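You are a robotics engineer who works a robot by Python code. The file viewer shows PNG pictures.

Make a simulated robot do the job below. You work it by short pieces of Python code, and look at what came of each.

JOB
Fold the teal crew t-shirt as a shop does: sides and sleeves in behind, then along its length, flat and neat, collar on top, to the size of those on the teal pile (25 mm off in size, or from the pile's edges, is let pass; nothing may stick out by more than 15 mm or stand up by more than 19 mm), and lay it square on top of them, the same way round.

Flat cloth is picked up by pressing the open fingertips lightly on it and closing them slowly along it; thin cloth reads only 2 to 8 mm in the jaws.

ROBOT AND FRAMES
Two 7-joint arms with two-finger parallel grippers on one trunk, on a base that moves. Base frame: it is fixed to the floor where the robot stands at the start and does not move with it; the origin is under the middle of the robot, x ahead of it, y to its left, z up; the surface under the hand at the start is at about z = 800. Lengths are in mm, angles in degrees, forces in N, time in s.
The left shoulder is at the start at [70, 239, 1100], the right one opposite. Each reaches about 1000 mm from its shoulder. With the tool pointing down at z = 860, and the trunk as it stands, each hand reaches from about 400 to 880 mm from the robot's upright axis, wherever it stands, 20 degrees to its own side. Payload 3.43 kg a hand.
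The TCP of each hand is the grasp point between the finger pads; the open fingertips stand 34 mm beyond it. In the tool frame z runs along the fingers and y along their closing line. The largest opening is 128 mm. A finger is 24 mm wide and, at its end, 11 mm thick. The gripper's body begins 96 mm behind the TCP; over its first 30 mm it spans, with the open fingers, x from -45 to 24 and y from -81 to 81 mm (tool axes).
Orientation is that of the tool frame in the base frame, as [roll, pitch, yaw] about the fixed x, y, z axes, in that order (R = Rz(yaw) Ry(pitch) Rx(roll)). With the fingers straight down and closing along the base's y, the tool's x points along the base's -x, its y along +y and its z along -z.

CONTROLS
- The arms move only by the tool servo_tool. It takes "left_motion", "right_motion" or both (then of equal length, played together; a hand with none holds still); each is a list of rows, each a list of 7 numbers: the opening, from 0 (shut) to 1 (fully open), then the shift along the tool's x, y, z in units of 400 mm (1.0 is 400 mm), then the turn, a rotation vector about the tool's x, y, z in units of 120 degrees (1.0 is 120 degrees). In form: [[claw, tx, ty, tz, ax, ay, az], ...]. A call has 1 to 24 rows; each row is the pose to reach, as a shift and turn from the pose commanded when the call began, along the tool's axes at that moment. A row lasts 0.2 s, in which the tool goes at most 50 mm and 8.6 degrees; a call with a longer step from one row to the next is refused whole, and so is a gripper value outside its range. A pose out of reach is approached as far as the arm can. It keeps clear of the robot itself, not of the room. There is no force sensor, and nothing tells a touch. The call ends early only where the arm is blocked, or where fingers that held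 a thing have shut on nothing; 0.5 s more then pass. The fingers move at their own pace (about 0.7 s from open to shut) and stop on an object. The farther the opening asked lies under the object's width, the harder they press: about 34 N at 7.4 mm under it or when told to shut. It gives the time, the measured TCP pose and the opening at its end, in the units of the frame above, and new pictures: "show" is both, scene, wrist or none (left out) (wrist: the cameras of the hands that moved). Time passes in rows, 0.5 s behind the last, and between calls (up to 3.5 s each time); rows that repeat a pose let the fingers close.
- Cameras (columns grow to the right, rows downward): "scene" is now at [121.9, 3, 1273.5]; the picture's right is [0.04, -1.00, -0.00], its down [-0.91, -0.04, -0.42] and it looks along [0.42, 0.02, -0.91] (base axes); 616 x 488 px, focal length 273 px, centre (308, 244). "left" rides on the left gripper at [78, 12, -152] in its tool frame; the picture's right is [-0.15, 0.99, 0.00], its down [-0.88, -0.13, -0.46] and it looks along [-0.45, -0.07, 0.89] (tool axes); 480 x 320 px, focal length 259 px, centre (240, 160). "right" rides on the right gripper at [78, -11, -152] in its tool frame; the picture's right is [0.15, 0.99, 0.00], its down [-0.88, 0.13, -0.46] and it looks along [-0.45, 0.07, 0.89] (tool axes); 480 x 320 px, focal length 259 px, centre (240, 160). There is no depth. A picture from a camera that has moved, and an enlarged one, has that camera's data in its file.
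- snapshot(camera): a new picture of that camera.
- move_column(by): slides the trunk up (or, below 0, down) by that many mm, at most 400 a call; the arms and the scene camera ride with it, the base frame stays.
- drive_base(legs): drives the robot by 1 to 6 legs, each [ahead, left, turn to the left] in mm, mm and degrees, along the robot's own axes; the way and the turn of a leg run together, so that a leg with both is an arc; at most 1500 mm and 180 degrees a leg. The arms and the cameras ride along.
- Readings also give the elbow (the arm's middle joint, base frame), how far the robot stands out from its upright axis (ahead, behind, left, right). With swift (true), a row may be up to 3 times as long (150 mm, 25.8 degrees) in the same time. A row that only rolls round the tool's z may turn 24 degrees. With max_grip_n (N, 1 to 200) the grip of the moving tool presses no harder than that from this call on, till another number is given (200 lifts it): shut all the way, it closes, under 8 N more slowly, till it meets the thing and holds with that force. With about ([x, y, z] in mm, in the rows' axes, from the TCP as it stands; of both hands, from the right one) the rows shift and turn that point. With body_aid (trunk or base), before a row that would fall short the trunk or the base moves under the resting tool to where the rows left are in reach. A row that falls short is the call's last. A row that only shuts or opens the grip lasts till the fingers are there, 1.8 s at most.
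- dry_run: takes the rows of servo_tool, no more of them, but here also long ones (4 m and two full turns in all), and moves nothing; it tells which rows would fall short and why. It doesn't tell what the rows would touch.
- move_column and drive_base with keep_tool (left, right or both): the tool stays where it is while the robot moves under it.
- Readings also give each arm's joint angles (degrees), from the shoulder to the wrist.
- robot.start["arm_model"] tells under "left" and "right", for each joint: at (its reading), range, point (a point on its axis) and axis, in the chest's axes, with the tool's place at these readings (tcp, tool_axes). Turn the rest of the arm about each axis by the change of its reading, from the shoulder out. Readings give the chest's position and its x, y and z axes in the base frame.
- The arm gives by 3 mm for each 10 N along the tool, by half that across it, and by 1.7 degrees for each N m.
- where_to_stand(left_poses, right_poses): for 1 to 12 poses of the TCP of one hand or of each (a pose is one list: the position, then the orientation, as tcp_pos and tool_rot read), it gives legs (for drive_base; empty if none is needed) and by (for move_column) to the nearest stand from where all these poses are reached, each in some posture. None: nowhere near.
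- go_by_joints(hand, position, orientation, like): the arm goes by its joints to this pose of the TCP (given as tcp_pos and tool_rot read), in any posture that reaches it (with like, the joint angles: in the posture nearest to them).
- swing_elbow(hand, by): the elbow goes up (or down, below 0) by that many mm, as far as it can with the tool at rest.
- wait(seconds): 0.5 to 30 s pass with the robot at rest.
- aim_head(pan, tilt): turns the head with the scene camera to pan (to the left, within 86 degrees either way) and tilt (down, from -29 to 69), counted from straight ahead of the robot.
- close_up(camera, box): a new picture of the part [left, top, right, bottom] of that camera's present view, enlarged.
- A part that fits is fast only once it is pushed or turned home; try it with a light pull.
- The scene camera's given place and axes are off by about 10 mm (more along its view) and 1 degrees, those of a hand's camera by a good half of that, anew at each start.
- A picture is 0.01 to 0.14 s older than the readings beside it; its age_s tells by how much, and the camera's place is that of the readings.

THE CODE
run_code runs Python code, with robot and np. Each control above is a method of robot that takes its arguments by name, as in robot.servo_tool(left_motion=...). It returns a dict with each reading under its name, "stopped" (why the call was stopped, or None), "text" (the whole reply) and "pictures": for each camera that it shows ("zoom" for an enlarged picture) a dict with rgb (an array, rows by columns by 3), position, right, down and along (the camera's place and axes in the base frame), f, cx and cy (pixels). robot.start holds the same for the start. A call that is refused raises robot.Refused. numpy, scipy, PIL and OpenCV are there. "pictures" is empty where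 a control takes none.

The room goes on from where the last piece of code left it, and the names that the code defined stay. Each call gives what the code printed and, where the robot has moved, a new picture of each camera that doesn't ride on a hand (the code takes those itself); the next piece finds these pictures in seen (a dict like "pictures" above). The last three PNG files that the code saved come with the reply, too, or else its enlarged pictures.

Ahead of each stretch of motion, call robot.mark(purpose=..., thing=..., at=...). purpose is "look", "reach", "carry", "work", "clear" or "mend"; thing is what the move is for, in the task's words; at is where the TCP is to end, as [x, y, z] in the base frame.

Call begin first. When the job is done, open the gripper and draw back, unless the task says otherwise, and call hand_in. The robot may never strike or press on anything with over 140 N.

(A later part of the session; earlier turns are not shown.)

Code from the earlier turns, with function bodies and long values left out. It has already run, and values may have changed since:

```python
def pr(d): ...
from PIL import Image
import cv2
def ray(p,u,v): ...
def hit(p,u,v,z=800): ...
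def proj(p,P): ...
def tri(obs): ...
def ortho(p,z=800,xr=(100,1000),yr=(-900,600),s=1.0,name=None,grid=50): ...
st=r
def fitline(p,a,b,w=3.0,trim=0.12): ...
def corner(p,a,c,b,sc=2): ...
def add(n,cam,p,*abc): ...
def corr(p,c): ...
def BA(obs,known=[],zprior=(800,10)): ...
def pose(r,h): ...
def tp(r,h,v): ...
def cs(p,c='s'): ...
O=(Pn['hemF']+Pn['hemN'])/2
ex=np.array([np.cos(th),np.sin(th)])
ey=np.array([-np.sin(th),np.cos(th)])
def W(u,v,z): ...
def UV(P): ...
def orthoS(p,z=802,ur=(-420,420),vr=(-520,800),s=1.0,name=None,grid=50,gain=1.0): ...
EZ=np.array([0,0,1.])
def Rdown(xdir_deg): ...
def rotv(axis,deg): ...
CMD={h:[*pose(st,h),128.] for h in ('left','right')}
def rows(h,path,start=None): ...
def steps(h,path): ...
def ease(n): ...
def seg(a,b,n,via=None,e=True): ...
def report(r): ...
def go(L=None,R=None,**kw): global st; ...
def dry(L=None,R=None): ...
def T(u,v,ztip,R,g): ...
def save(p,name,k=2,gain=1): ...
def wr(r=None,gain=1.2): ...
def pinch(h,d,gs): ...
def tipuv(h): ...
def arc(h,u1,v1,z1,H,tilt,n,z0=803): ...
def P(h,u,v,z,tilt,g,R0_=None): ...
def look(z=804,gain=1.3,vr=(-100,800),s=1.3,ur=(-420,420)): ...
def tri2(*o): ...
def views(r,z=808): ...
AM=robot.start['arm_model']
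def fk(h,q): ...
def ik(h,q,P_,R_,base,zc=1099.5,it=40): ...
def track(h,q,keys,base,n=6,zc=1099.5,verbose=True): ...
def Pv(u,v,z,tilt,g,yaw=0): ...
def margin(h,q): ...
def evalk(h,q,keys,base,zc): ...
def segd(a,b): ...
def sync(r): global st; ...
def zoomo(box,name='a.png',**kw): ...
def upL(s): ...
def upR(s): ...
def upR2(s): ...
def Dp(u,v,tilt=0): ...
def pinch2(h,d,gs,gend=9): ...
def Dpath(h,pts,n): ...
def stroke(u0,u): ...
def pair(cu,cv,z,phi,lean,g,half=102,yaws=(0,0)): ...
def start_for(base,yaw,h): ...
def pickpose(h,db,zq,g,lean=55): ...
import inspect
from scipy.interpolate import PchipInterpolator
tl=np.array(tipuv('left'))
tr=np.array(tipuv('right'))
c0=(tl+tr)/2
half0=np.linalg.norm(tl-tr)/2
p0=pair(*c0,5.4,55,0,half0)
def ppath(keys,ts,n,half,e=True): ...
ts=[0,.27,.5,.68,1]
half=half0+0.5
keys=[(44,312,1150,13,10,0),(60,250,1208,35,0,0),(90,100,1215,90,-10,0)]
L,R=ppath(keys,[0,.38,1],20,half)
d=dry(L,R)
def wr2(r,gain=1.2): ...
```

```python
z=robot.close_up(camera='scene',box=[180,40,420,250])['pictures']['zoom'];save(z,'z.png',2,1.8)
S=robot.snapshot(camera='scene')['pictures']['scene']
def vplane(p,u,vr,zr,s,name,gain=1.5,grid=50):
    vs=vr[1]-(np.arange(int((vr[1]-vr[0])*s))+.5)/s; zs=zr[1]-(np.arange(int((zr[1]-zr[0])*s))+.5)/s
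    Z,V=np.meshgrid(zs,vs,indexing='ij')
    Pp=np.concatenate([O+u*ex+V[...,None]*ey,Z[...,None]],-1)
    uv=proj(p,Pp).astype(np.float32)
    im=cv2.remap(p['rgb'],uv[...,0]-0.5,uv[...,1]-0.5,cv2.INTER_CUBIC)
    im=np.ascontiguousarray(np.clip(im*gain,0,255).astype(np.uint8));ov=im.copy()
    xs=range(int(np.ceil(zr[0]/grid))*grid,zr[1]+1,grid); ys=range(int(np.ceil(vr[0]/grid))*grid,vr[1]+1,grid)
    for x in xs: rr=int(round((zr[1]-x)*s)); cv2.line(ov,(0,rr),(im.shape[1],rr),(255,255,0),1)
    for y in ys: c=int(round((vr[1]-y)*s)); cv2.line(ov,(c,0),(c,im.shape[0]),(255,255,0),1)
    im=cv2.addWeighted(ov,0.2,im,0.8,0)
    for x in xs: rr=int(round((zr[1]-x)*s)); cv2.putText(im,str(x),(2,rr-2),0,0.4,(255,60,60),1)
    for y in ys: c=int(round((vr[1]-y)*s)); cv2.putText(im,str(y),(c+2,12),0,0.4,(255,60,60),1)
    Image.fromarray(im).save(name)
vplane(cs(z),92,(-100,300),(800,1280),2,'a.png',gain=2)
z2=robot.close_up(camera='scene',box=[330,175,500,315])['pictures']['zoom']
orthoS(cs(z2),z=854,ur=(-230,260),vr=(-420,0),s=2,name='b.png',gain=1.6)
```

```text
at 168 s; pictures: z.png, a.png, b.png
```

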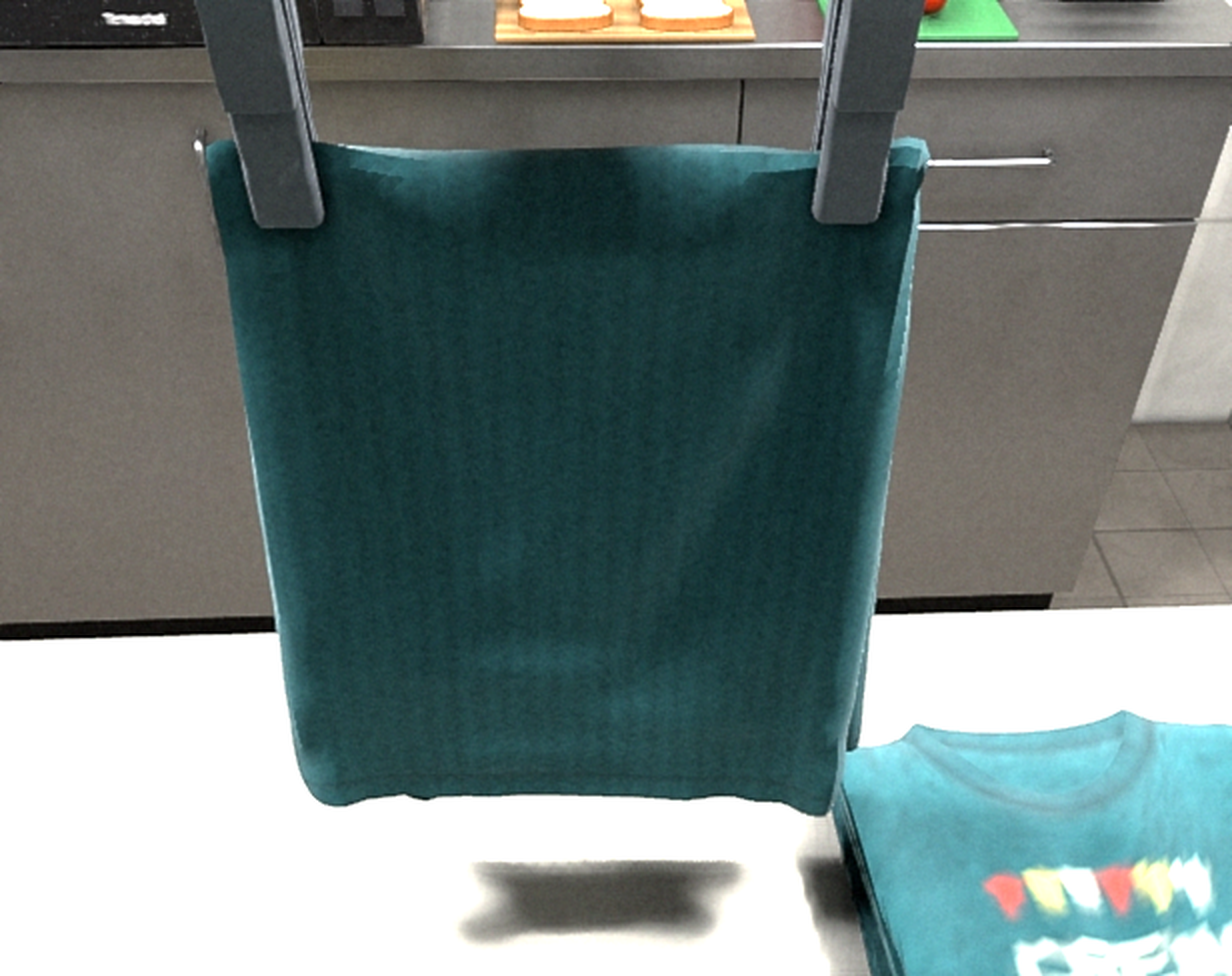

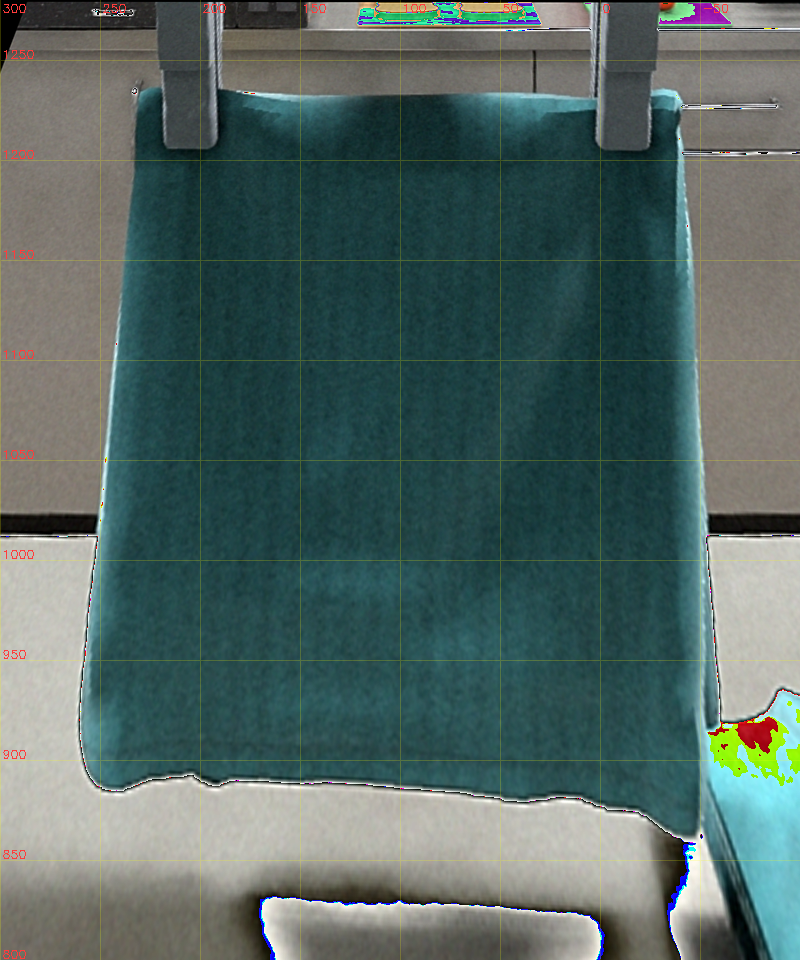

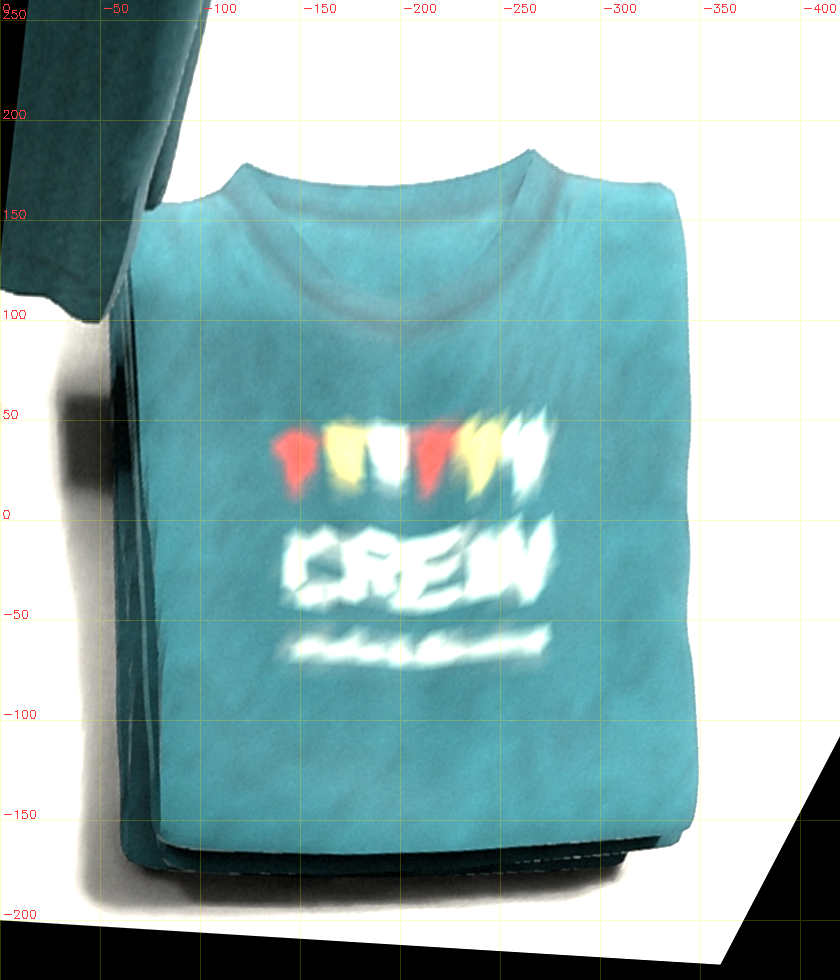

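```python
q0={h:np.array(st[h+'_joint angles']) for h in ('left','right')}
def shift_keys(ks,db): return [[k[0]+np.array([db[0],db[1],0]),k[1],k[2]] for k in ks]
for bx,zc_,l0,l1 in [(-135,1228,-30,-45),(-135,1228,-30,-60),(-190,1228,-35,-55),(-190,1228,-35,-65),(-230,1228,-40,-65),(-190,1150,-35,-62),(-260,1228,-45,-68)]:
    base=(bx,-560,0)
    db=(bx+52.8,-560+266)
    out=[];PT=[]
    for i,h in enumerate(('left','right')):
        k0=shift_keys([pair(90,96,1215,90,-10,0,half)[i]],db)
        if zc_!=1228: k0[0][0]=k0[0][0]+np.array([0,0,zc_-1228])
        ks=k0+[pair(*k,half=half)[i] for k in [(215,-207,1170,90,l0,0),(120,-207,1130,90,l0-4,0),(-20,-207,985,90,(l0+l1)/2-3,0),(-158,-207,870,90,l1,0),(-195,-207,892,90,l1,30)]]
        q,w,m,pts=evalk(h,q0[h].copy(),ks,base,zc_);PT.append(pts)
        print(bx,zc_,l0,l1,h,q.round(),w,m)
    print('  dist',[segd(a,b) for a,b in zip(*PT)])
```

```text
-135 1228 -30 -45 left [  94.   12. -131.  144.   33. -102.   57.] 14.6 [ 44.  35.  16.   0.  51.  13. 115.]
-135 1228 -30 -45 right [  78.   28. -113.  144. -159.  103.   25.] 14.3 [ 58.  30.  31.   0.   3.  12. 116.]
  dist [212, 212, 212, 212, 212, 199]
-135 1228 -30 -60 left [  94.   -5. -147.  144.   29. -115.   79.] 8.2 [44. 18.  0.  0. 51.  0. 93.]
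-135 1228 -30 -60 right [  94.    2. -147.  144. -164.  112.   65.] 18.1 [ 58.  25.   0.   0.   0.   3. 107.]
  dist [212, 212, 212, 212, 195, 190]
-190 1228 -35 -55 left [  91.   14. -133.  140.   21. -106.   52.] 0.3 [ 44.  31.  14.   4.  51.   9. 120.]
-190 1228 -35 -55 right [ 102.    8. -147.  140. -164.   93.   60.] 7.4 [ 58.  21.   0.   4.   0.  16. 103.]
  dist [212, 212, 212, 212, 206, 210]
-190 1228 -35 -65 left [  92.    3. -145.  138.   18. -115.   66.] 0.3 [ 44.  26.   2.   6.  51.   0. 106.]
-190 1228 -35 -65 right [  97.    3. -147.  138. -164.  107.   64.] 31.7 [ 58.  21.   0.   6.   0.   8. 103.]
  dist [212, 212, 212, 212, 182, 187]
-230 1228 -40 -65 left [  87.   14. -135.  134.   10. -110.   49.] 0.2 [ 44.  26.  12.  10.  51.   5. 114.]
-230 1228 -40 -65 right [  39.  -23. -147.    2. -164.   72.   36.] 360.4 [58.  0.  0.  0.  0. 16. 92.]
  dist [212, 214, 197, 159, 163, 176]
-190 1150 -35 -62 left [ 103.    7. -136.  144.   28. -110.   62.] 13.3 [ 44.  25.  11.   0.  51.   5. 109.]
-190 1150 -35 -62 right [ 110.    5. -147.  144. -162.   99.   64.] 16.9 [58. 16.  0.  0.  0. 16. 95.]
  dist [212, 215, 212, 212, 209, 198]
-260 1228 -45 -68 left [  86.   16. -134.  129.    6. -108.   45.] 0.4 [ 44.  19.  13.   9.  51.   7. 105.]
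-260 1228 -45 -68 right [  42.  -23. -147.    2. -164.   69.   38.] 337.7 [58.  0.  0.  0.  0. 16. 92.]
  dist [212, 216, 198, 155, 150, 163]
at 168 s; pictures: none, as the robot has not moved
```

```python
import itertools,time
t0=time.time();res=[]
def evalstand(bx,by,zc_,l0,l1,yaws=(0,0)):
    base=(bx,by,0);db=(bx+52.8,by+266);o=[];PT=[]
    for i,h in enumerate(('left','right')):
        k0=shift_keys([pair(90,96,1215,90,-10,0,half)[i]],db);k0[0][0]=k0[0][0]+np.array([0,0,zc_-1228])
        ks=k0+[pair(*k,half=half)[i] for k in [(215,-207,1170,90,l0,0),(120,-207,1130,90,l0-4,0),(-20,-207,985,90,(l0+l1)/2-3,0),(-158,-207,870,90,l1,0),(-195,-207,892,90,l1,30)]]
        q,w,m,pts=evalk(h,q0[h].copy(),ks,base,zc_);PT.append(pts);o.append((q.round(),w,m))
    return o,min(segd(a,b) for a,b in zip(*PT))
for bx,by,zc_ in itertools.product((-150,-200,-250),(-460,-560,-660),(1228,1300)):
    o,dm=evalstand(bx,by,zc_,-30,-55)
    print(bx,by,zc_,'|',o[0][1],o[0][2],'|',o[1][1],o[1][2],dm)
    if time.time()-t0>50: break
```

```text
-150 -460 1228 | 0.3 [ 44.  13.  12.  10.  51.   9. 103.] | 58.5 [ 58.  38.   0.   0.   0.  16. 108.] 176
-150 -460 1300 | 0.3 [ 44.  15.  10.  17.  51.   7. 107.] | 70.8 [ 58.  41.   0.   3.   0.  16. 113.] 160
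-150 -560 1228 | 3.5 [ 44.  29.   8.   0.  51.   3. 108.] | 7.3 [ 58.  27.   0.   0.   0.  13. 109.] 206
-150 -560 1300 | 0.3 [ 44.  34.   9.   8.  51.   3. 117.] | 26.7 [ 58.  27.   0.   8.   0.  13. 110.] 188
-150 -660 1228 | 42.2 [ 44.  44.  10.   0.  51.   7. 118.] | 5.5 [ 58.   8.  19.   8.   4.   6. 103.] 206
-150 -660 1300 | 0.2 [ 44.  46.  14.   3.  51.  10. 123.] | 0.3 [ 58.  14.   7.  15.   2.  11. 113.] 212
-200 -460 1228 | 19.9 [ 44.  11.  13.   8.  51.  15. 108.] | 418.0 [58.  5. 59.  0. 35. 16. 80.] 159
-200 -460 1300 | 9.8 [ 44.  11.  11.   8.  51.  13. 109.] | 50.9 [58.  0. 45.  8.  0. 16. 44.] 207
-200 -560 1228 | 3.4 [ 44.  19.  14.   5.  51.  11. 101.] | 21.9 [58. 16.  0.  5.  0. 16. 95.] 206
-200 -560 1300 | 0.2 [ 44.  26.  13.  13.  51.  11. 112.] | 25.6 [58. 16.  0.  8.  0. 16. 96.] 191
-200 -660 1228 | 0.3 [ 44.  31.  16.   0.  51.  16. 100.] | 42.5 [ 58.   8.  21.   6.   3.  14. 101.] 212
-200 -660 1300 | 0.2 [ 44.  36.  16.   8.  51.  18. 108.] | 33.0 [ 58.   8.   7.   8.   1.  16. 103.] 212
-250 -460 1228 | 57.9 [ 44.  11.  14.   6.  51.  22. 106.] | 50.6 [58. 22. 42.  8.  0. 16. 88.] 212
-250 -460 1300 | 49.2 [ 44.  11.  12.   6.  51.  21. 107.] | 43.7 [58.  0. 43.  6.  0. 16. 43.] 210
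-250 -560 1228 | 42.4 [ 44.  19.  15.   8.  51.  19. 100.] | 61.7 [58. 14.  0.  3.  0. 16. 92.] 208
-250 -560 1300 | 32.7 [ 44.  19.  14.   8.  51.  20. 102.] | 51.7 [58. 16.  0.  7.  0. 16. 95.] 195
-250 -660 1228 | 36.3 [44. 26. 17.  7. 51. 25. 93.] | 81.3 [58.  9. 22.  4.  4. 16. 99.] 212
-250 -660 1300 | 26.5 [44. 26. 17.  8. 51. 26. 94.] | 73.0 [58.  7.  9.  2.  1. 16. 99.] 212
at 168 s; pictures: none, as the robot has not moved
```

```python
def evalstand(bx,by,hd,zc_,l0,l1):
    base=(bx,by,hd);o=[];PT=[];Bm=rotv(EZ,hd)
    for i,h in enumerate(('left','right')):
        k=pair(90,96,1215,90,-10,0,half)[i]
        k0=[[Bm@(k[0]-np.array([-52.8,-266,0]))+np.array([bx,by,zc_-1228]),Bm@k[1],0]]
        ks=k0+[pair(*k,half=half)[i] for k in [(205,-207,1165,90,l0,0),(120,-207,1130,90,l0-4,0),(-20,-207,985,90,(l0+l1)/2-3,0),(-158,-207,870,90,l1,0),(-190,-207,895,90,l1+3,30)]]
        q,w,m,pts=evalk(h,q0[h].copy(),ks,base,zc_);PT.append(pts);o.append((q.round(),w,m))
    return o,min(segd(a,b) for a,b in zip(*PT))
t0=time.time();res=[]
for bx,by,hd,zc_ in itertools.product((-110,-150),(-580,-640,-700),(0,12,-12),(1260,1330)):
    o,dm=evalstand(bx,by,hd,zc_,-28,-50)
    if max(o[0][1],o[1][1])<3: print(bx,by,hd,zc_,'|',o[0][1],o[0][2],'|',o[1][1],o[1][2],dm)
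    if time.time()-t0>100: print('cut');break
print(time.time()-t0);print(AM['left']['range'],AM['right']['range'])
```

```text
-110 -640 0 1330 | 0.3 [ 44.  49.  13.   2.  51.  10. 133.] | 0.3 [ 58.  22.   5.  12.   1.  13. 115.] 212
-110 -640 12 1330 | 0.2 [ 44.  31.  13.   8.  51.  18. 124.] | 0.3 [ 58.  31.   2.   6.   1.   6. 108.] 212
-110 -700 0 1330 | 0.3 [ 44.  49.  15.   1.  51.  19. 129.] | 0.3 [ 58.  19.  14.  18.   4.  11. 123.] 212
-110 -700 12 1330 | 0.2 [ 44.  36.  16.   6.  51.  25. 119.] | 0.2 [ 58.  30.  13.  12.   4.   4. 117.] 212
-150 -580 0 1260 | 0.3 [ 44.  38.  14.   1.  51.  12. 123.] | 0.3 [ 58.  26.   6.   4.   0.  16. 115.] 212
-150 -640 0 1330 | 0.2 [ 44.  45.  15.   6.  51.  17. 126.] | 0.3 [ 58.  20.   6.  16.   1.  16. 118.] 212
-150 -640 12 1260 | 0.3 [ 44.  20.  15.   5.  51.  23. 106.] | 0.3 [ 58.  41.  16.   2.   2.   4. 125.] 212
-150 -640 12 1330 | 0.2 [ 44.  23.  15.  12.  51.  25. 112.] | 0.3 [ 58.  34.   2.  10.   1.  14. 111.] 212
-150 -700 0 1330 | 0.3 [ 44.  49.  17.   5.  51.  25. 121.] | 2.5 [ 58.   5.  15.   8.   4.  16. 108.] 212
-150 -700 12 1260 | 0.2 [ 44.  25.  18.   4.  51.  29. 102.] | 0.2 [ 58.  33.  23.   8.   7.   6. 127.] 212
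-150 -700 12 1330 | 0.2 [ 44.  28.  17.  11.  51.  29. 107.] | 0.2 [ 58.  33.  14.  16.   3.  10. 121.] 212
2.4265317916870117
[[-66.0, 170.0], [-23.0, 147.0], [-147.0, 147.0], [2.0, 144.0], [-164.0, 164.0], [-115.0, 115.0], [-172.0, 172.0]] [[-66.0, 170.0], [-23.0, 147.0], [-147.0, 147.0], [2.0, 144.0], [-164.0, 164.0], [-115.0, 115.0], [-172.0, 172.0]]
at 168 s; pictures: none, as the robot has not moved
```

```python
res=[]
for bx,by,hd,zc_ in itertools.product((-130,-160,-190),(-600,-640,-680,-720),(0,6,12,18),(1228,1260,1300)):
    o,dm=evalstand(bx,by,hd,zc_,-30,-50)
    if max(o[0][1],o[1][1])<1: res.append((min(o[0][2].min(),o[1][2].min()),bx,by,hd,zc_,o[0][2],o[1][2]))
res.sort(key=lambda t:-t[0])
for x in res[:14]: print(x)
Sc=cs(S)
for px in [(575,312),(616,295),(520,235),(452,135),(428,410),(158,432)]:
    print(px,hit(Sc,*px,0) if hit.__code__.co_argcount>3 else hit(Sc,px,0))
save(S,'a.png',2,1.8)
```

```text
(np.float64(5.0), -130, -720, 12, 1300, array([ 44.,  35.,  18.,   5.,  51.,  29., 113.]), array([ 58.,  31.,  19.,  13.,   6.,   6., 123.]))
(np.float64(5.0), -160, -680, 12, 1260, array([ 44.,  23.,  17.,   5.,  51.,  28., 103.]), array([ 58.,  36.,  22.,   7.,   5.,   6., 128.]))
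(np.float64(5.0), -160, -720, 6, 1300, array([ 44.,  40.,  18.,   6.,  51.,  29., 112.]), array([ 58.,  18.,  21.,  19.,   5.,  12., 120.]))
(np.float64(5.0), -160, -720, 12, 1260, array([ 44.,  26.,  19.,   5.,  51.,  29., 100.]), array([ 58.,  30.,  25.,  12.,   8.,   8., 127.]))
(np.float64(5.0), -160, -720, 12, 1300, array([ 44.,  28.,  19.,   9.,  51.,  29., 103.]), array([ 58.,  31.,  20.,  16.,   5.,   9., 127.]))
(np.float64(4.0), -130, -720, 18, 1260, array([ 44.,  22.,  19.,   5.,  51.,  29., 102.]), array([ 58.,  33.,  20.,   6.,  11.,   4., 113.]))
(np.float64(4.0), -130, -720, 18, 1300, array([ 44.,  23.,  18.,   9.,  51.,  29., 105.]), array([ 58.,  35.,  18.,  10.,   6.,   4., 117.]))
(np.float64(3.0), -130, -680, 12, 1300, array([ 44.,  32.,  16.,   5.,  51.,  24., 117.]), array([ 58.,  35.,  15.,   8.,   3.,   4., 120.]))
(np.float64(3.0), -160, -680, 0, 1300, array([ 44.,  48.,  16.,   3.,  51.,  22., 122.]), array([ 58.,   8.,  18.,  12.,   4.,  16., 108.]))
(np.float64(3.0), -160, -680, 6, 1300, array([ 44.,  37.,  17.,   6.,  51.,  25., 116.]), array([ 58.,  25.,  17.,  15.,   3.,  12., 124.]))
(np.float64(3.0), -160, -680, 12, 1228, array([44., 20., 18.,  3., 51., 28., 99.]), array([ 58.,  34.,  26.,   5.,   8.,   6., 126.]))
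(np.float64(3.0), -160, -680, 12, 1300, array([ 44.,  25.,  17.,   9.,  51.,  29., 107.]), array([ 58.,  37.,  16.,  11.,   3.,   9., 124.]))
(np.float64(2.0), -130, -640, 6, 1300, array([ 44.,  38.,  14.,   3.,  51.,  16., 127.]), array([ 58.,  32.,   9.,   8.,   2.,   9., 118.]))
(np.float64(2.0), -130, -680, 6, 1300, array([ 44.,  42.,  16.,   2.,  51.,  20., 123.]), array([ 58.,  30.,  16.,  12.,   3.,   8., 124.]))
(575, 312) [  718.01181586 -1793.69508384     0.        ]
(616, 295) [  828.41276004 -2103.72618254     0.        ]
(520, 235) [ 1276.72508741 -1741.88130074     0.        ]
(452, 135) [ 2514.26830959 -1660.79793386     0.        ]
(428, 410) [ 235.00922697 -833.78159129    0.        ]
(158, 432) [144.28238028 352.39373751   0.        ]
at 168 s; pictures: a.png
```

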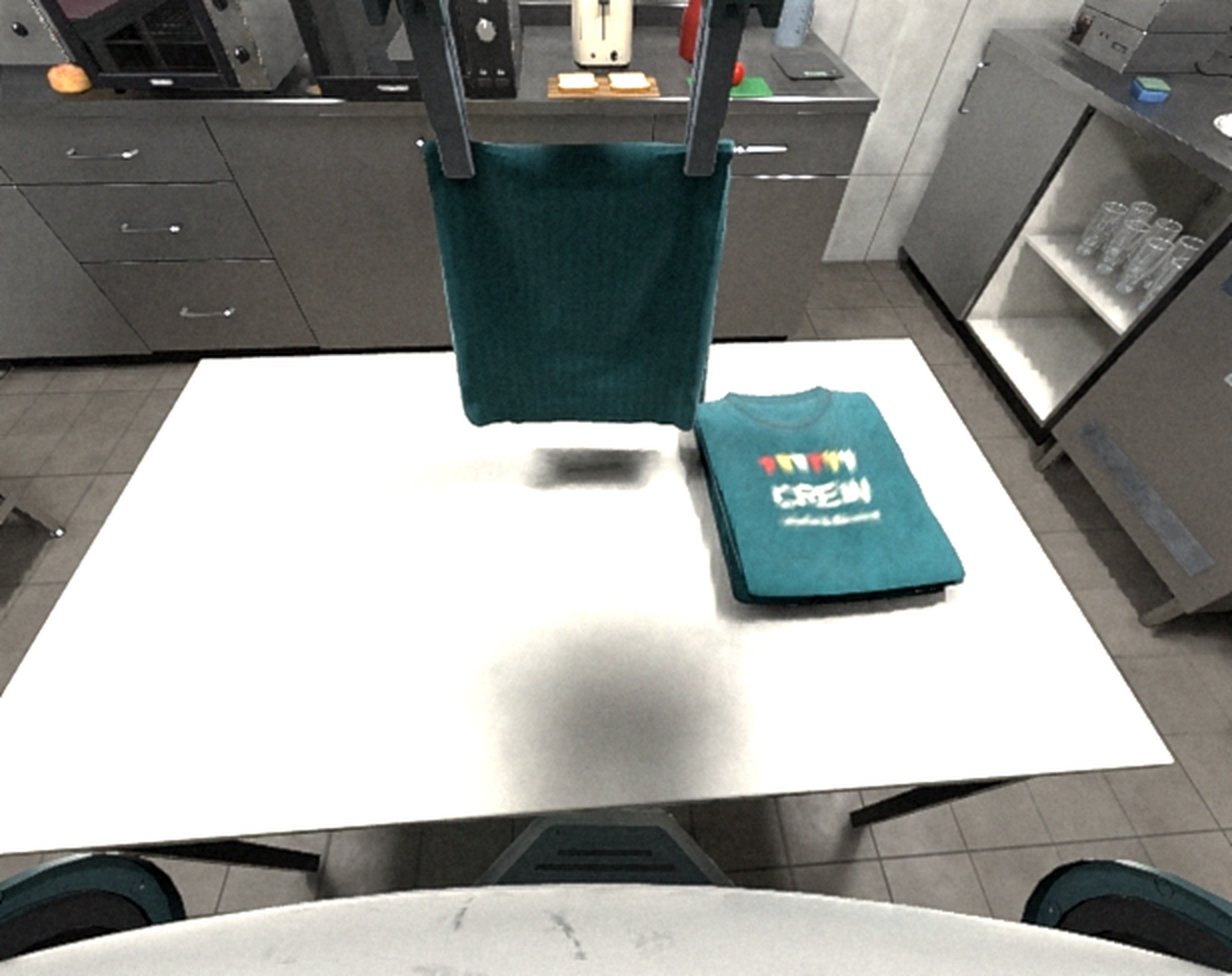

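```python
robot.mark(purpose='carry',thing='folded teal t-shirt',at=[475,-480,1310])
r=robot.move_column(by=62);print(r['stopped'],r['chest position'])
r=robot.drive_base(legs=[[-114,-422,7]]);print(r['text'])
sync(r)
print(tipuv('left'),tipuv('right'))
```

```text
None [-47.1, -266.0, 1288.6]
time_s: 172.6
left_tcp_pos: [481.1, -474.3, 1310.6]
left_tool_rot: [170.1, -0.1, 101.9]
left_grip_width: 7.4
left_joint angles: [127.2, 26.4, -108.1, 88.8, 113.8, -86.4, -28.3]
left_elbow: [196.0, -245.0, 1522.0]
right_tcp_pos: [524.6, -681.8, 1310.3]
right_tool_rot: [169.9, -0.3, 101.6]
right_grip_width: 7.8
right_joint angles: [113.5, 20.6, -87.0, 82.6, -78.2, 98.2, -30.5]
right_elbow: [352.0, -993.0, 1455.0]
trunk travel left (down, up): [-769.0, 171.0]
robot x, y, heading: [-140.4, -695.6, 7.9]
stands out: [710.0, 300.0, 480.0, 430.0]
chest position: [-133.5, -696.3, 1288.7]
chest axes: [[0.9909, 0.1346, -0.0046], [-0.1346, 0.9909, 0.0004], [0.0046, 0.0002, 1.0]]
head pan, tilt: [0.0, 52.0]
(np.float64(-46.41665846932012), np.float64(-134.03567069731193), np.float64(1277.106333924573)) (np.float64(-18.60182888319718), np.float64(-344.12735157937794), np.float64(1276.827350721953))
at 173 s; pictures: scene
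```

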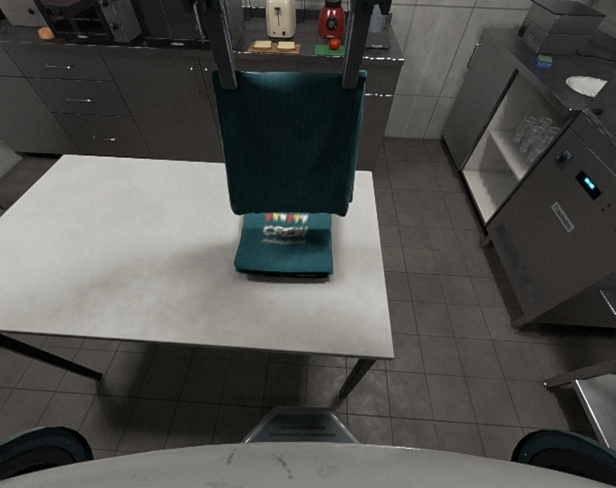

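```python
z2=robot.close_up(camera='scene',box=[215,170,365,290])['pictures']['zoom']
orthoS(cs(z2),z=854,ur=(-230,260),vr=(-420,0),s=2,name='b.png',gain=1.6)
S=look(z=800,vr=(-600,300),ur=(-420,420),s=1.2)
tl=np.array(tipuv('left'));tr=np.array(tipuv('right'));c1=(tl+tr)/2;ph1=np.degrees(np.arctan2(*(tl-tr)[[1,0]]));print(c1,ph1,np.linalg.norm(tl-tr)/2,half)
k_start=(*c1,ph1,-10,0)
keys=[k_start,(130,-215,1255,92,-20,0),(215,-207,1200,90,-28,0),(205,-207,1160,90,-30,0),(120,-207,1125,90,-34,0),(-20,-207,985,90,-43,0),(-158,-207,870,90,-50,0),(-190,-207,895,90,-47,30)]
ps=[pair(*k,half=half) for k in keys]
L=[p[0] for p in ps[1:]];R=[p[1] for p in ps[1:]]
d=dry(L,R)
```

```text
[ -32.50924368 -239.08151114 1276.96684232] 97.54174414896362 105.96256054897913 105.97511554864494
every row is in reach
at 174 s; pictures: scene, b.png, a.png
```

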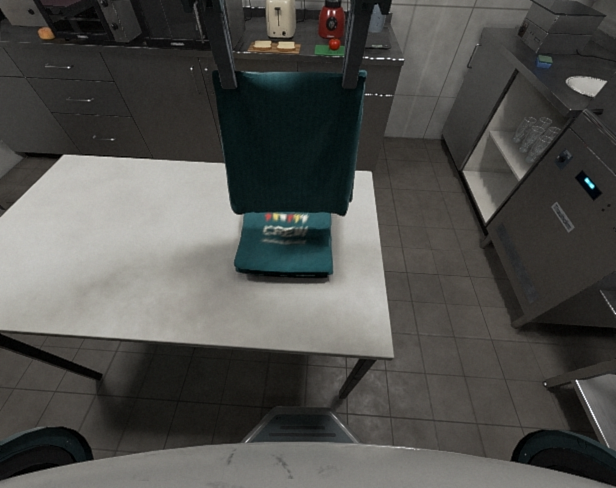

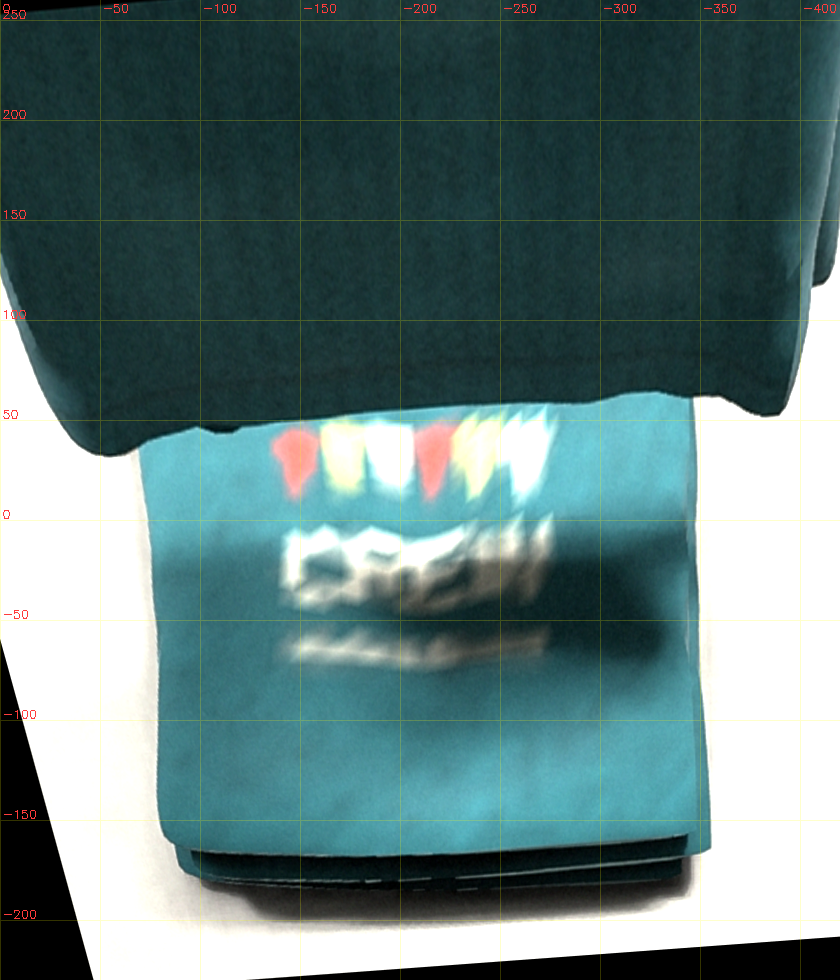

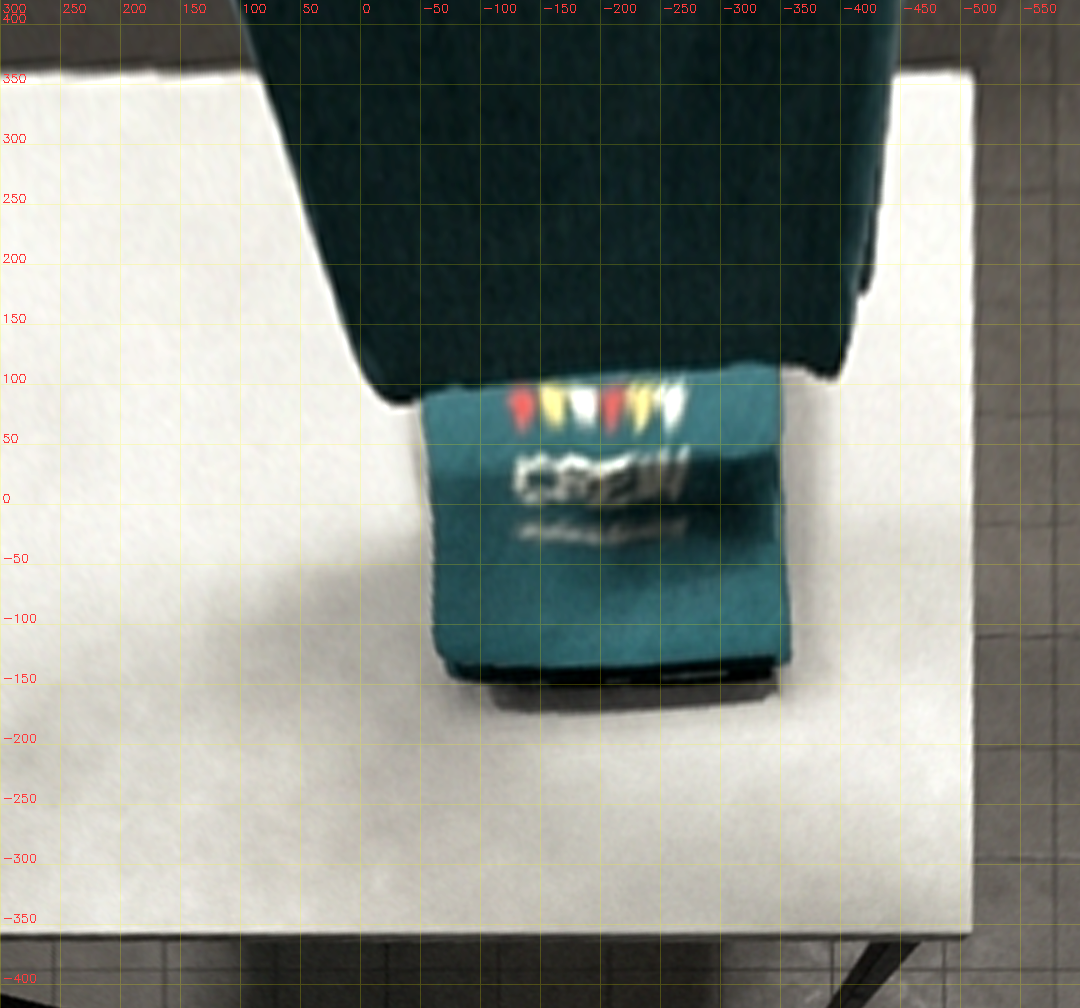

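```python
def vc(u): return -209+u*np.tan(np.radians(2))
keys=[k_start,(110,-216,1262,94,-19,0),(198,vc(198),1225,92,-26,0),(210,vc(210),1165,92,-28,0)]
L,R=ppath(keys,[0,.42,.76,1],18,half)
print(steps('left',L),steps('right',R))
d=dry(L,R)
if 'every row' in d['text']:
    robot.mark(purpose='carry',thing='folded teal t-shirt',at=L[-1][0].tolist())
    r=go(L,R,show='both');wr2(r)
    z=robot.close_up(camera='scene',box=[180,60,400,290])['pictures']['zoom'];save(z,'z.png',2,1.8)
```

```text
(np.float64(25.5), np.float64(1.9)) (np.float64(23.5), np.float64(1.9))
every row is in reach
left tip uvz [206.4 -95.2] 1164.8 err [ 0.2  0.6 -0.2] ang 0.2 grip 7.0 J [107.4, 15.8, -110.1, 53.0, 96.2, -65.0, -53.6]
right tip uvz [ 213.9 -307.6] 1164.9 err [ 0.3  0.  -0. ] ang 0.3 grip 7.8 J [101.3, 4.9, -94.7, 45.6, -98.5, 74.5, -46.3]
t 178.9 stopped None base [-140.4, -695.6, 7.9] chest [-132.1, -695.1, 1289.3]
at 179 s; pictures: scene, w.png, z.png
```

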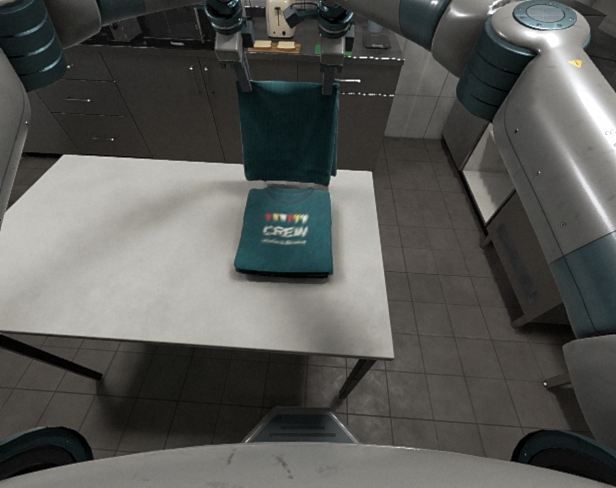

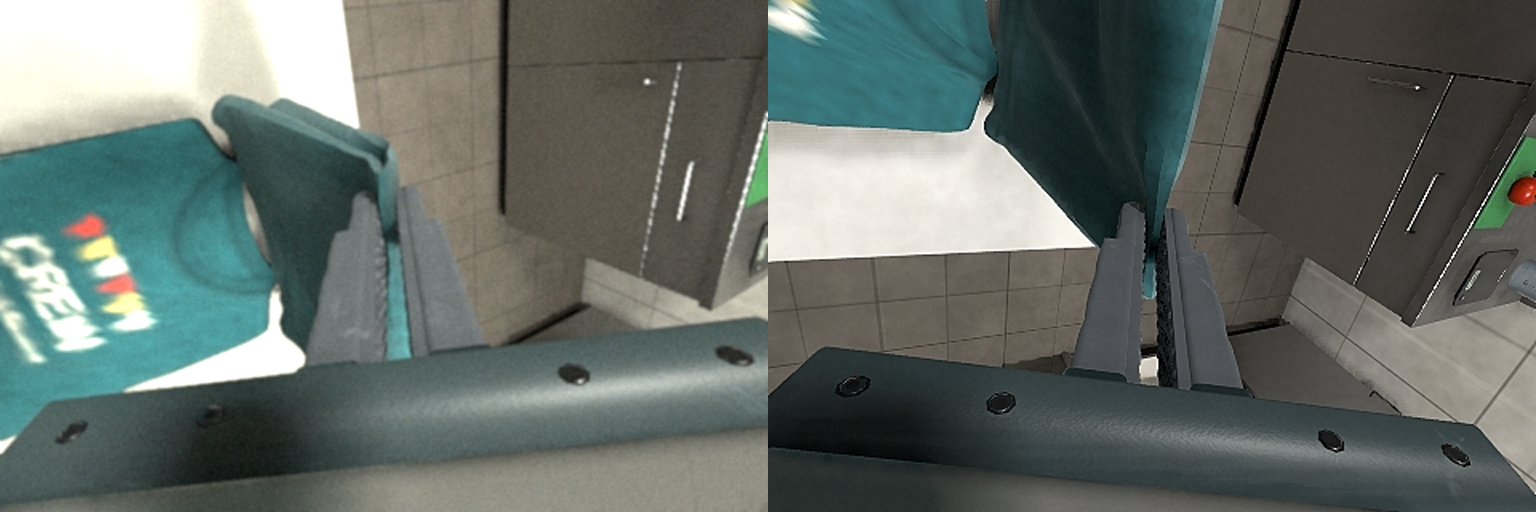

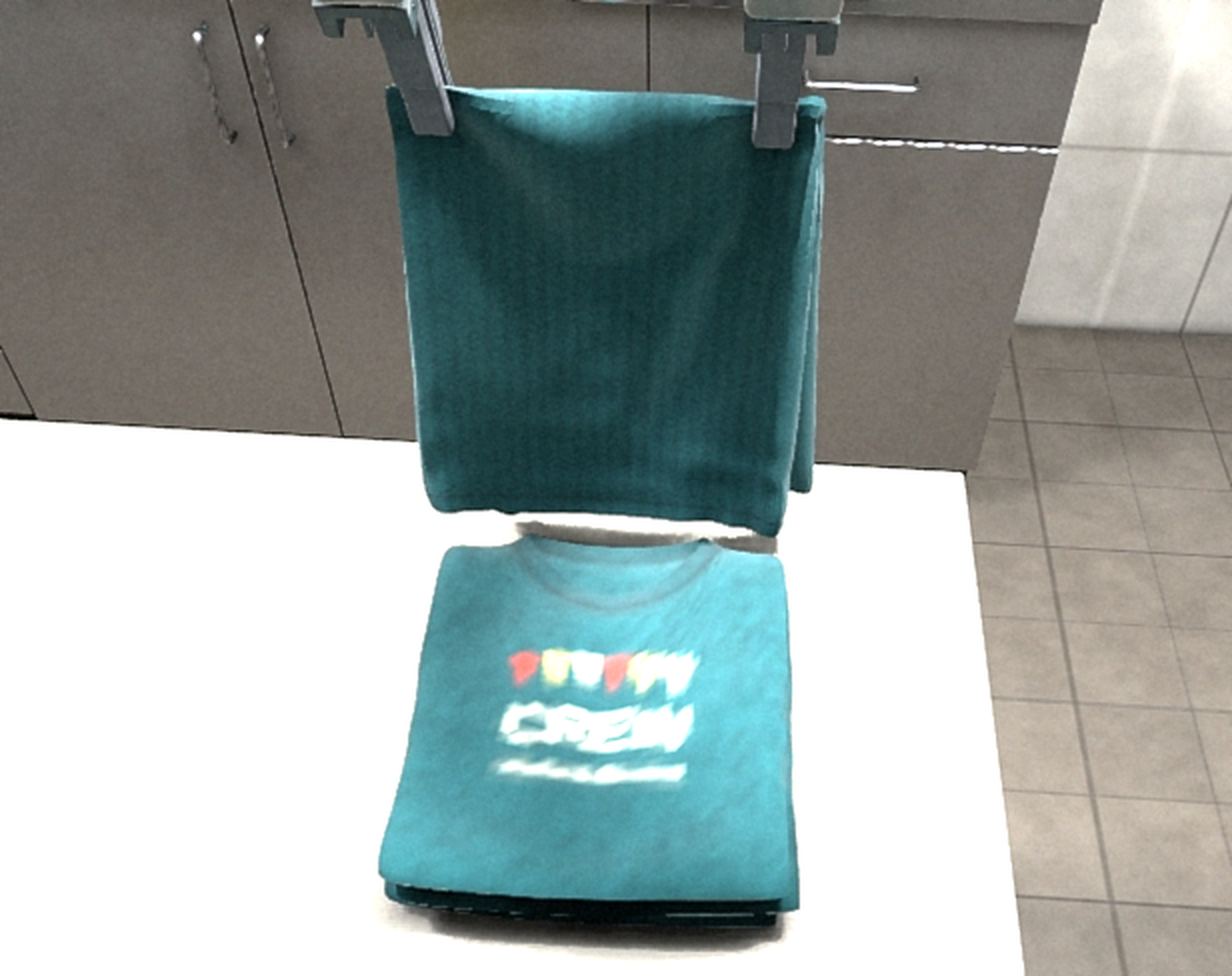

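```python
zl=robot.close_up(camera='left',box=[100,30,260,250])['pictures']['zoom'];save(zl,'a.png',2,1.3)
zr=robot.close_up(camera='right',box=[80,0,300,170])['pictures']['zoom'];save(zr,'b.png',2,1.7)
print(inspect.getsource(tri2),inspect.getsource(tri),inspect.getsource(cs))
print(zl['rgb'].shape,zr['rgb'].shape,UV(np.array(cs(z)['position'])))
```

```text
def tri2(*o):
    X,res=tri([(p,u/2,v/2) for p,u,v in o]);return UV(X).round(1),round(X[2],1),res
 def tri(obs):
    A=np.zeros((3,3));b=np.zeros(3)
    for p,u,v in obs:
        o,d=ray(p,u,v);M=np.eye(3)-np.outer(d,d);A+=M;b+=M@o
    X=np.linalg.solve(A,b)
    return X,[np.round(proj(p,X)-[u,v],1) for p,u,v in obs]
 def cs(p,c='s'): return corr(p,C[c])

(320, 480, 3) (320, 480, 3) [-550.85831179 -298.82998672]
at 179 s; pictures: a.png, b.png
```

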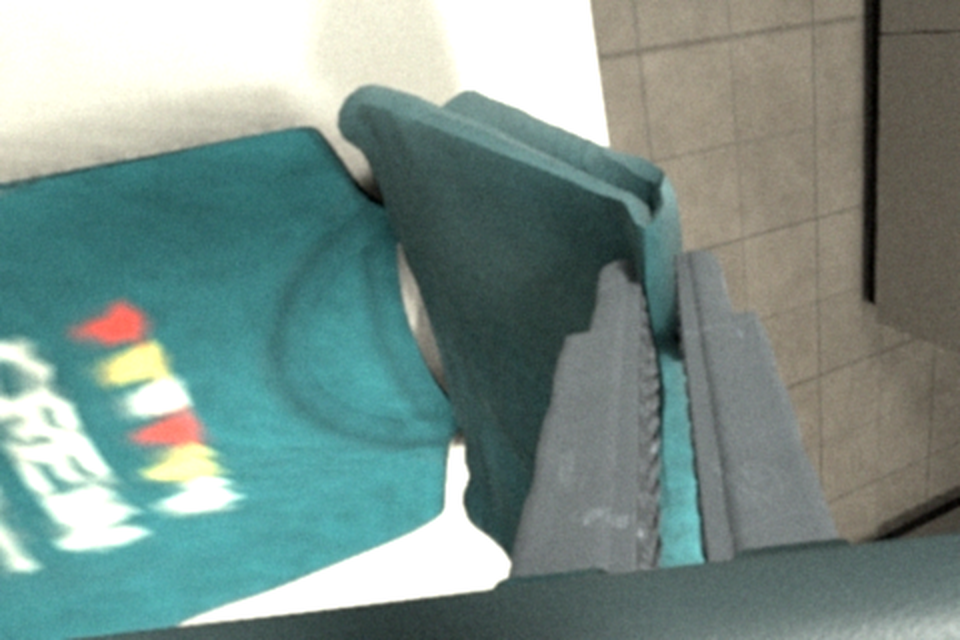

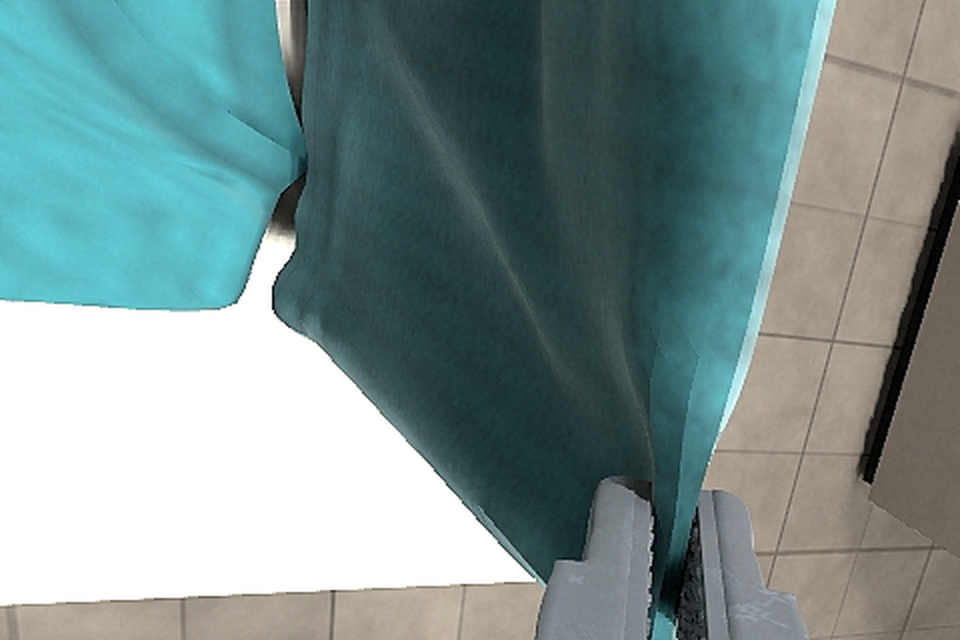

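```python
Zs,Zl,Zr=cs(z),cs(zl,'l'),cs(zr,'r')
print('hem L',tri2((Zs,438,510),(Zl,345,115)))
print('hem R',tri2((Zs,777,534),(Zr,276,305)),tri2((Zs,777,534),(Zl,468,505)))
print('pile shoulder L',tri2((Zs,447,548),(Zl,315,128)),' R',tri2((Zs,780,560),(Zr,236,303)))
for zz in (830,840,850,860):
    print(zz,'shoulder L',UV(hit(Zl,466/2,92/2,zz)).round(),'shoulder R',UV(hit(Zs,811/2,491/2,zz)).round(),'hem Lside',UV(hit(Zl,372/2,86/2,zz)).round(),'hem R',UV(hit(Zs,781/2,530/2,zz)).round(),'hem mid',UV(hit(Zs,600/2,515/2,zz)).round(),UV(hit(Zl,420/2,290/2,zz)).round(),UV(hit(Zr,308/2,20/2,zz)).round())
vplane(Zs,215,(-400,0),(780,1230),2,'a.png',gain=1.8)
```

```text
hem L (array([172.6, -60. ]), np.float64(877.8), [array([ 0.3, -0.1]), array([-0.3, -0.4])])
hem R (array([ 180.9, -333.4]), np.float64(865.7), [array([ 0., -0.]), array([-0. , -0.1])]) (array([ 183.1, -332.2]), np.float64(862.4), [array([-0.8,  0.7]), array([0.8, 0.8])])
pile shoulder L (array([157.9, -66.1]), np.float64(851.2), [array([ 0.3, -0.1]), array([-0.4, -0.4])])  R (array([ 166.5, -337.3]), np.float64(851.0), [array([ 0.1, -0. ]), array([-0. , -0.1])])
830 shoulder L [252. -62.] shoulder R [ 282. -364.] hem Lside [197. -51.] hem R [ 228. -339.] hem mid [ 234. -181.] [ 193. -178.] [ 197. -221.]
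840 shoulder L [250. -62.] shoulder R [ 270. -363.] hem Lside [196. -50.] hem R [ 216. -338.] hem mid [ 222. -183.] [ 192. -175.] [ 195. -222.]
850 shoulder L [247. -61.] shoulder R [ 257. -362.] hem Lside [194. -50.] hem R [ 204. -337.] hem mid [ 210. -185.] [ 191. -172.] [ 194. -222.]
860 shoulder L [244. -60.] shoulder R [ 245. -361.] hem Lside [193. -49.] hem R [ 193. -337.] hem mid [ 199. -187.] [ 189. -169.] [ 192. -222.]
at 179 s; pictures: a.png
```

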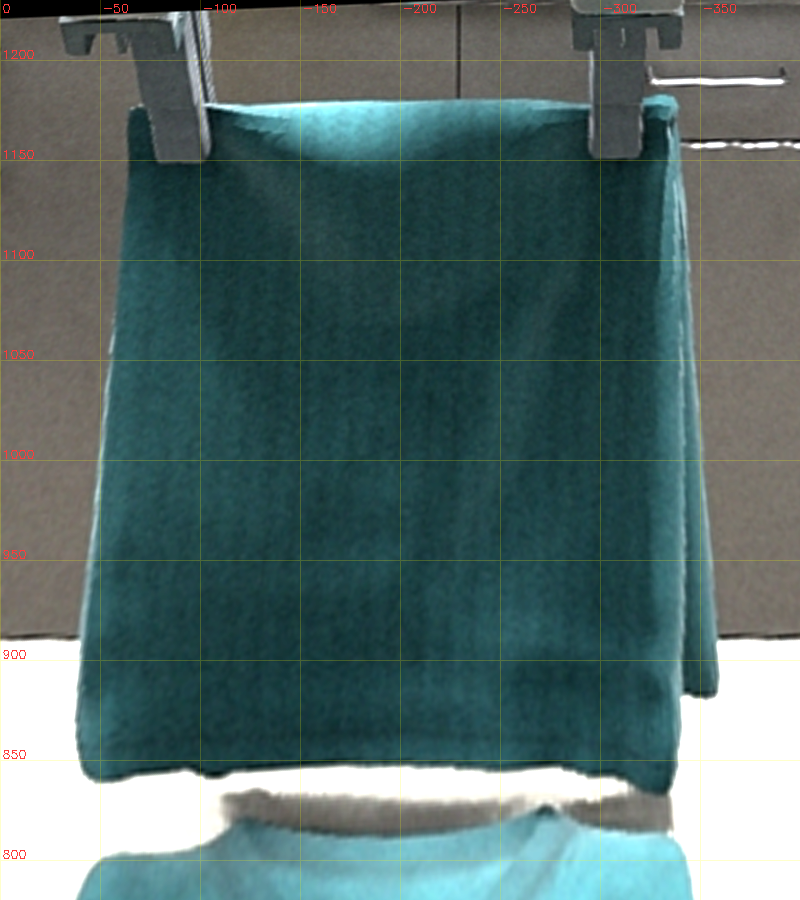

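```python
k1=(210,vc(210),1165,92,-28,0)
keys=[k1,(186,-210,1150,91,-29,0),(150,-213,1138,90.3,-31,0),(100,-213,1122,90.3,-33,0)]
L,R=ppath(keys,[0,.26,.57,1],10,half)
print(steps('left',L),steps('right',R))
d=dry(L,R)
def views3(sbox=[190,110,390,290],lbox=[40,20,260,250],rbox=[40,0,300,200]):
    global Zs,Zl,Zr
    z=robot.close_up(camera='scene',box=sbox)['pictures']['zoom'];save(z,'z.png',2,1.8)
    zl=robot.close_up(camera='left',box=lbox)['pictures']['zoom'];save(zl,'a.png',2,1.3)
    zr=robot.close_up(camera='right',box=rbox)['pictures']['zoom'];save(zr,'b.png',2,1.6)
    Zs,Zl,Zr=cs(z),cs(zl,'l'),cs(zr,'r')
if 'every row' in d['text']:
    robot.mark(purpose='carry',thing='folded teal t-shirt',at=pair(-158,-214,870,93.8,-50,0,half)[0][0].tolist())
    r=go(L,R,show='none');views3()
```

```text
(np.float64(17.0), np.float64(1.0)) (np.float64(18.1), np.float64(1.0))
every row is in reach
left tip uvz [  99.4 -107. ] 1122.0 err [ 0.  -0.   0.1] ang 0.3 grip 7.0 J [113.7, 28.0, -117.9, 91.7, 80.0, -56.9, -24.1]
right tip uvz [ 100.4 -319. ] 1121.5 err [-0.1  0.  -0.4] ang 0.2 grip 7.8 J [102.3, 19.0, -99.1, 88.3, -110.3, 75.9, -13.7]
t 181.9 stopped None base [-140.4, -695.6, 7.9] chest [-132.8, -695.2, 1288.6]
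at 182 s; pictures: scene, z.png, a.png, b.png
```

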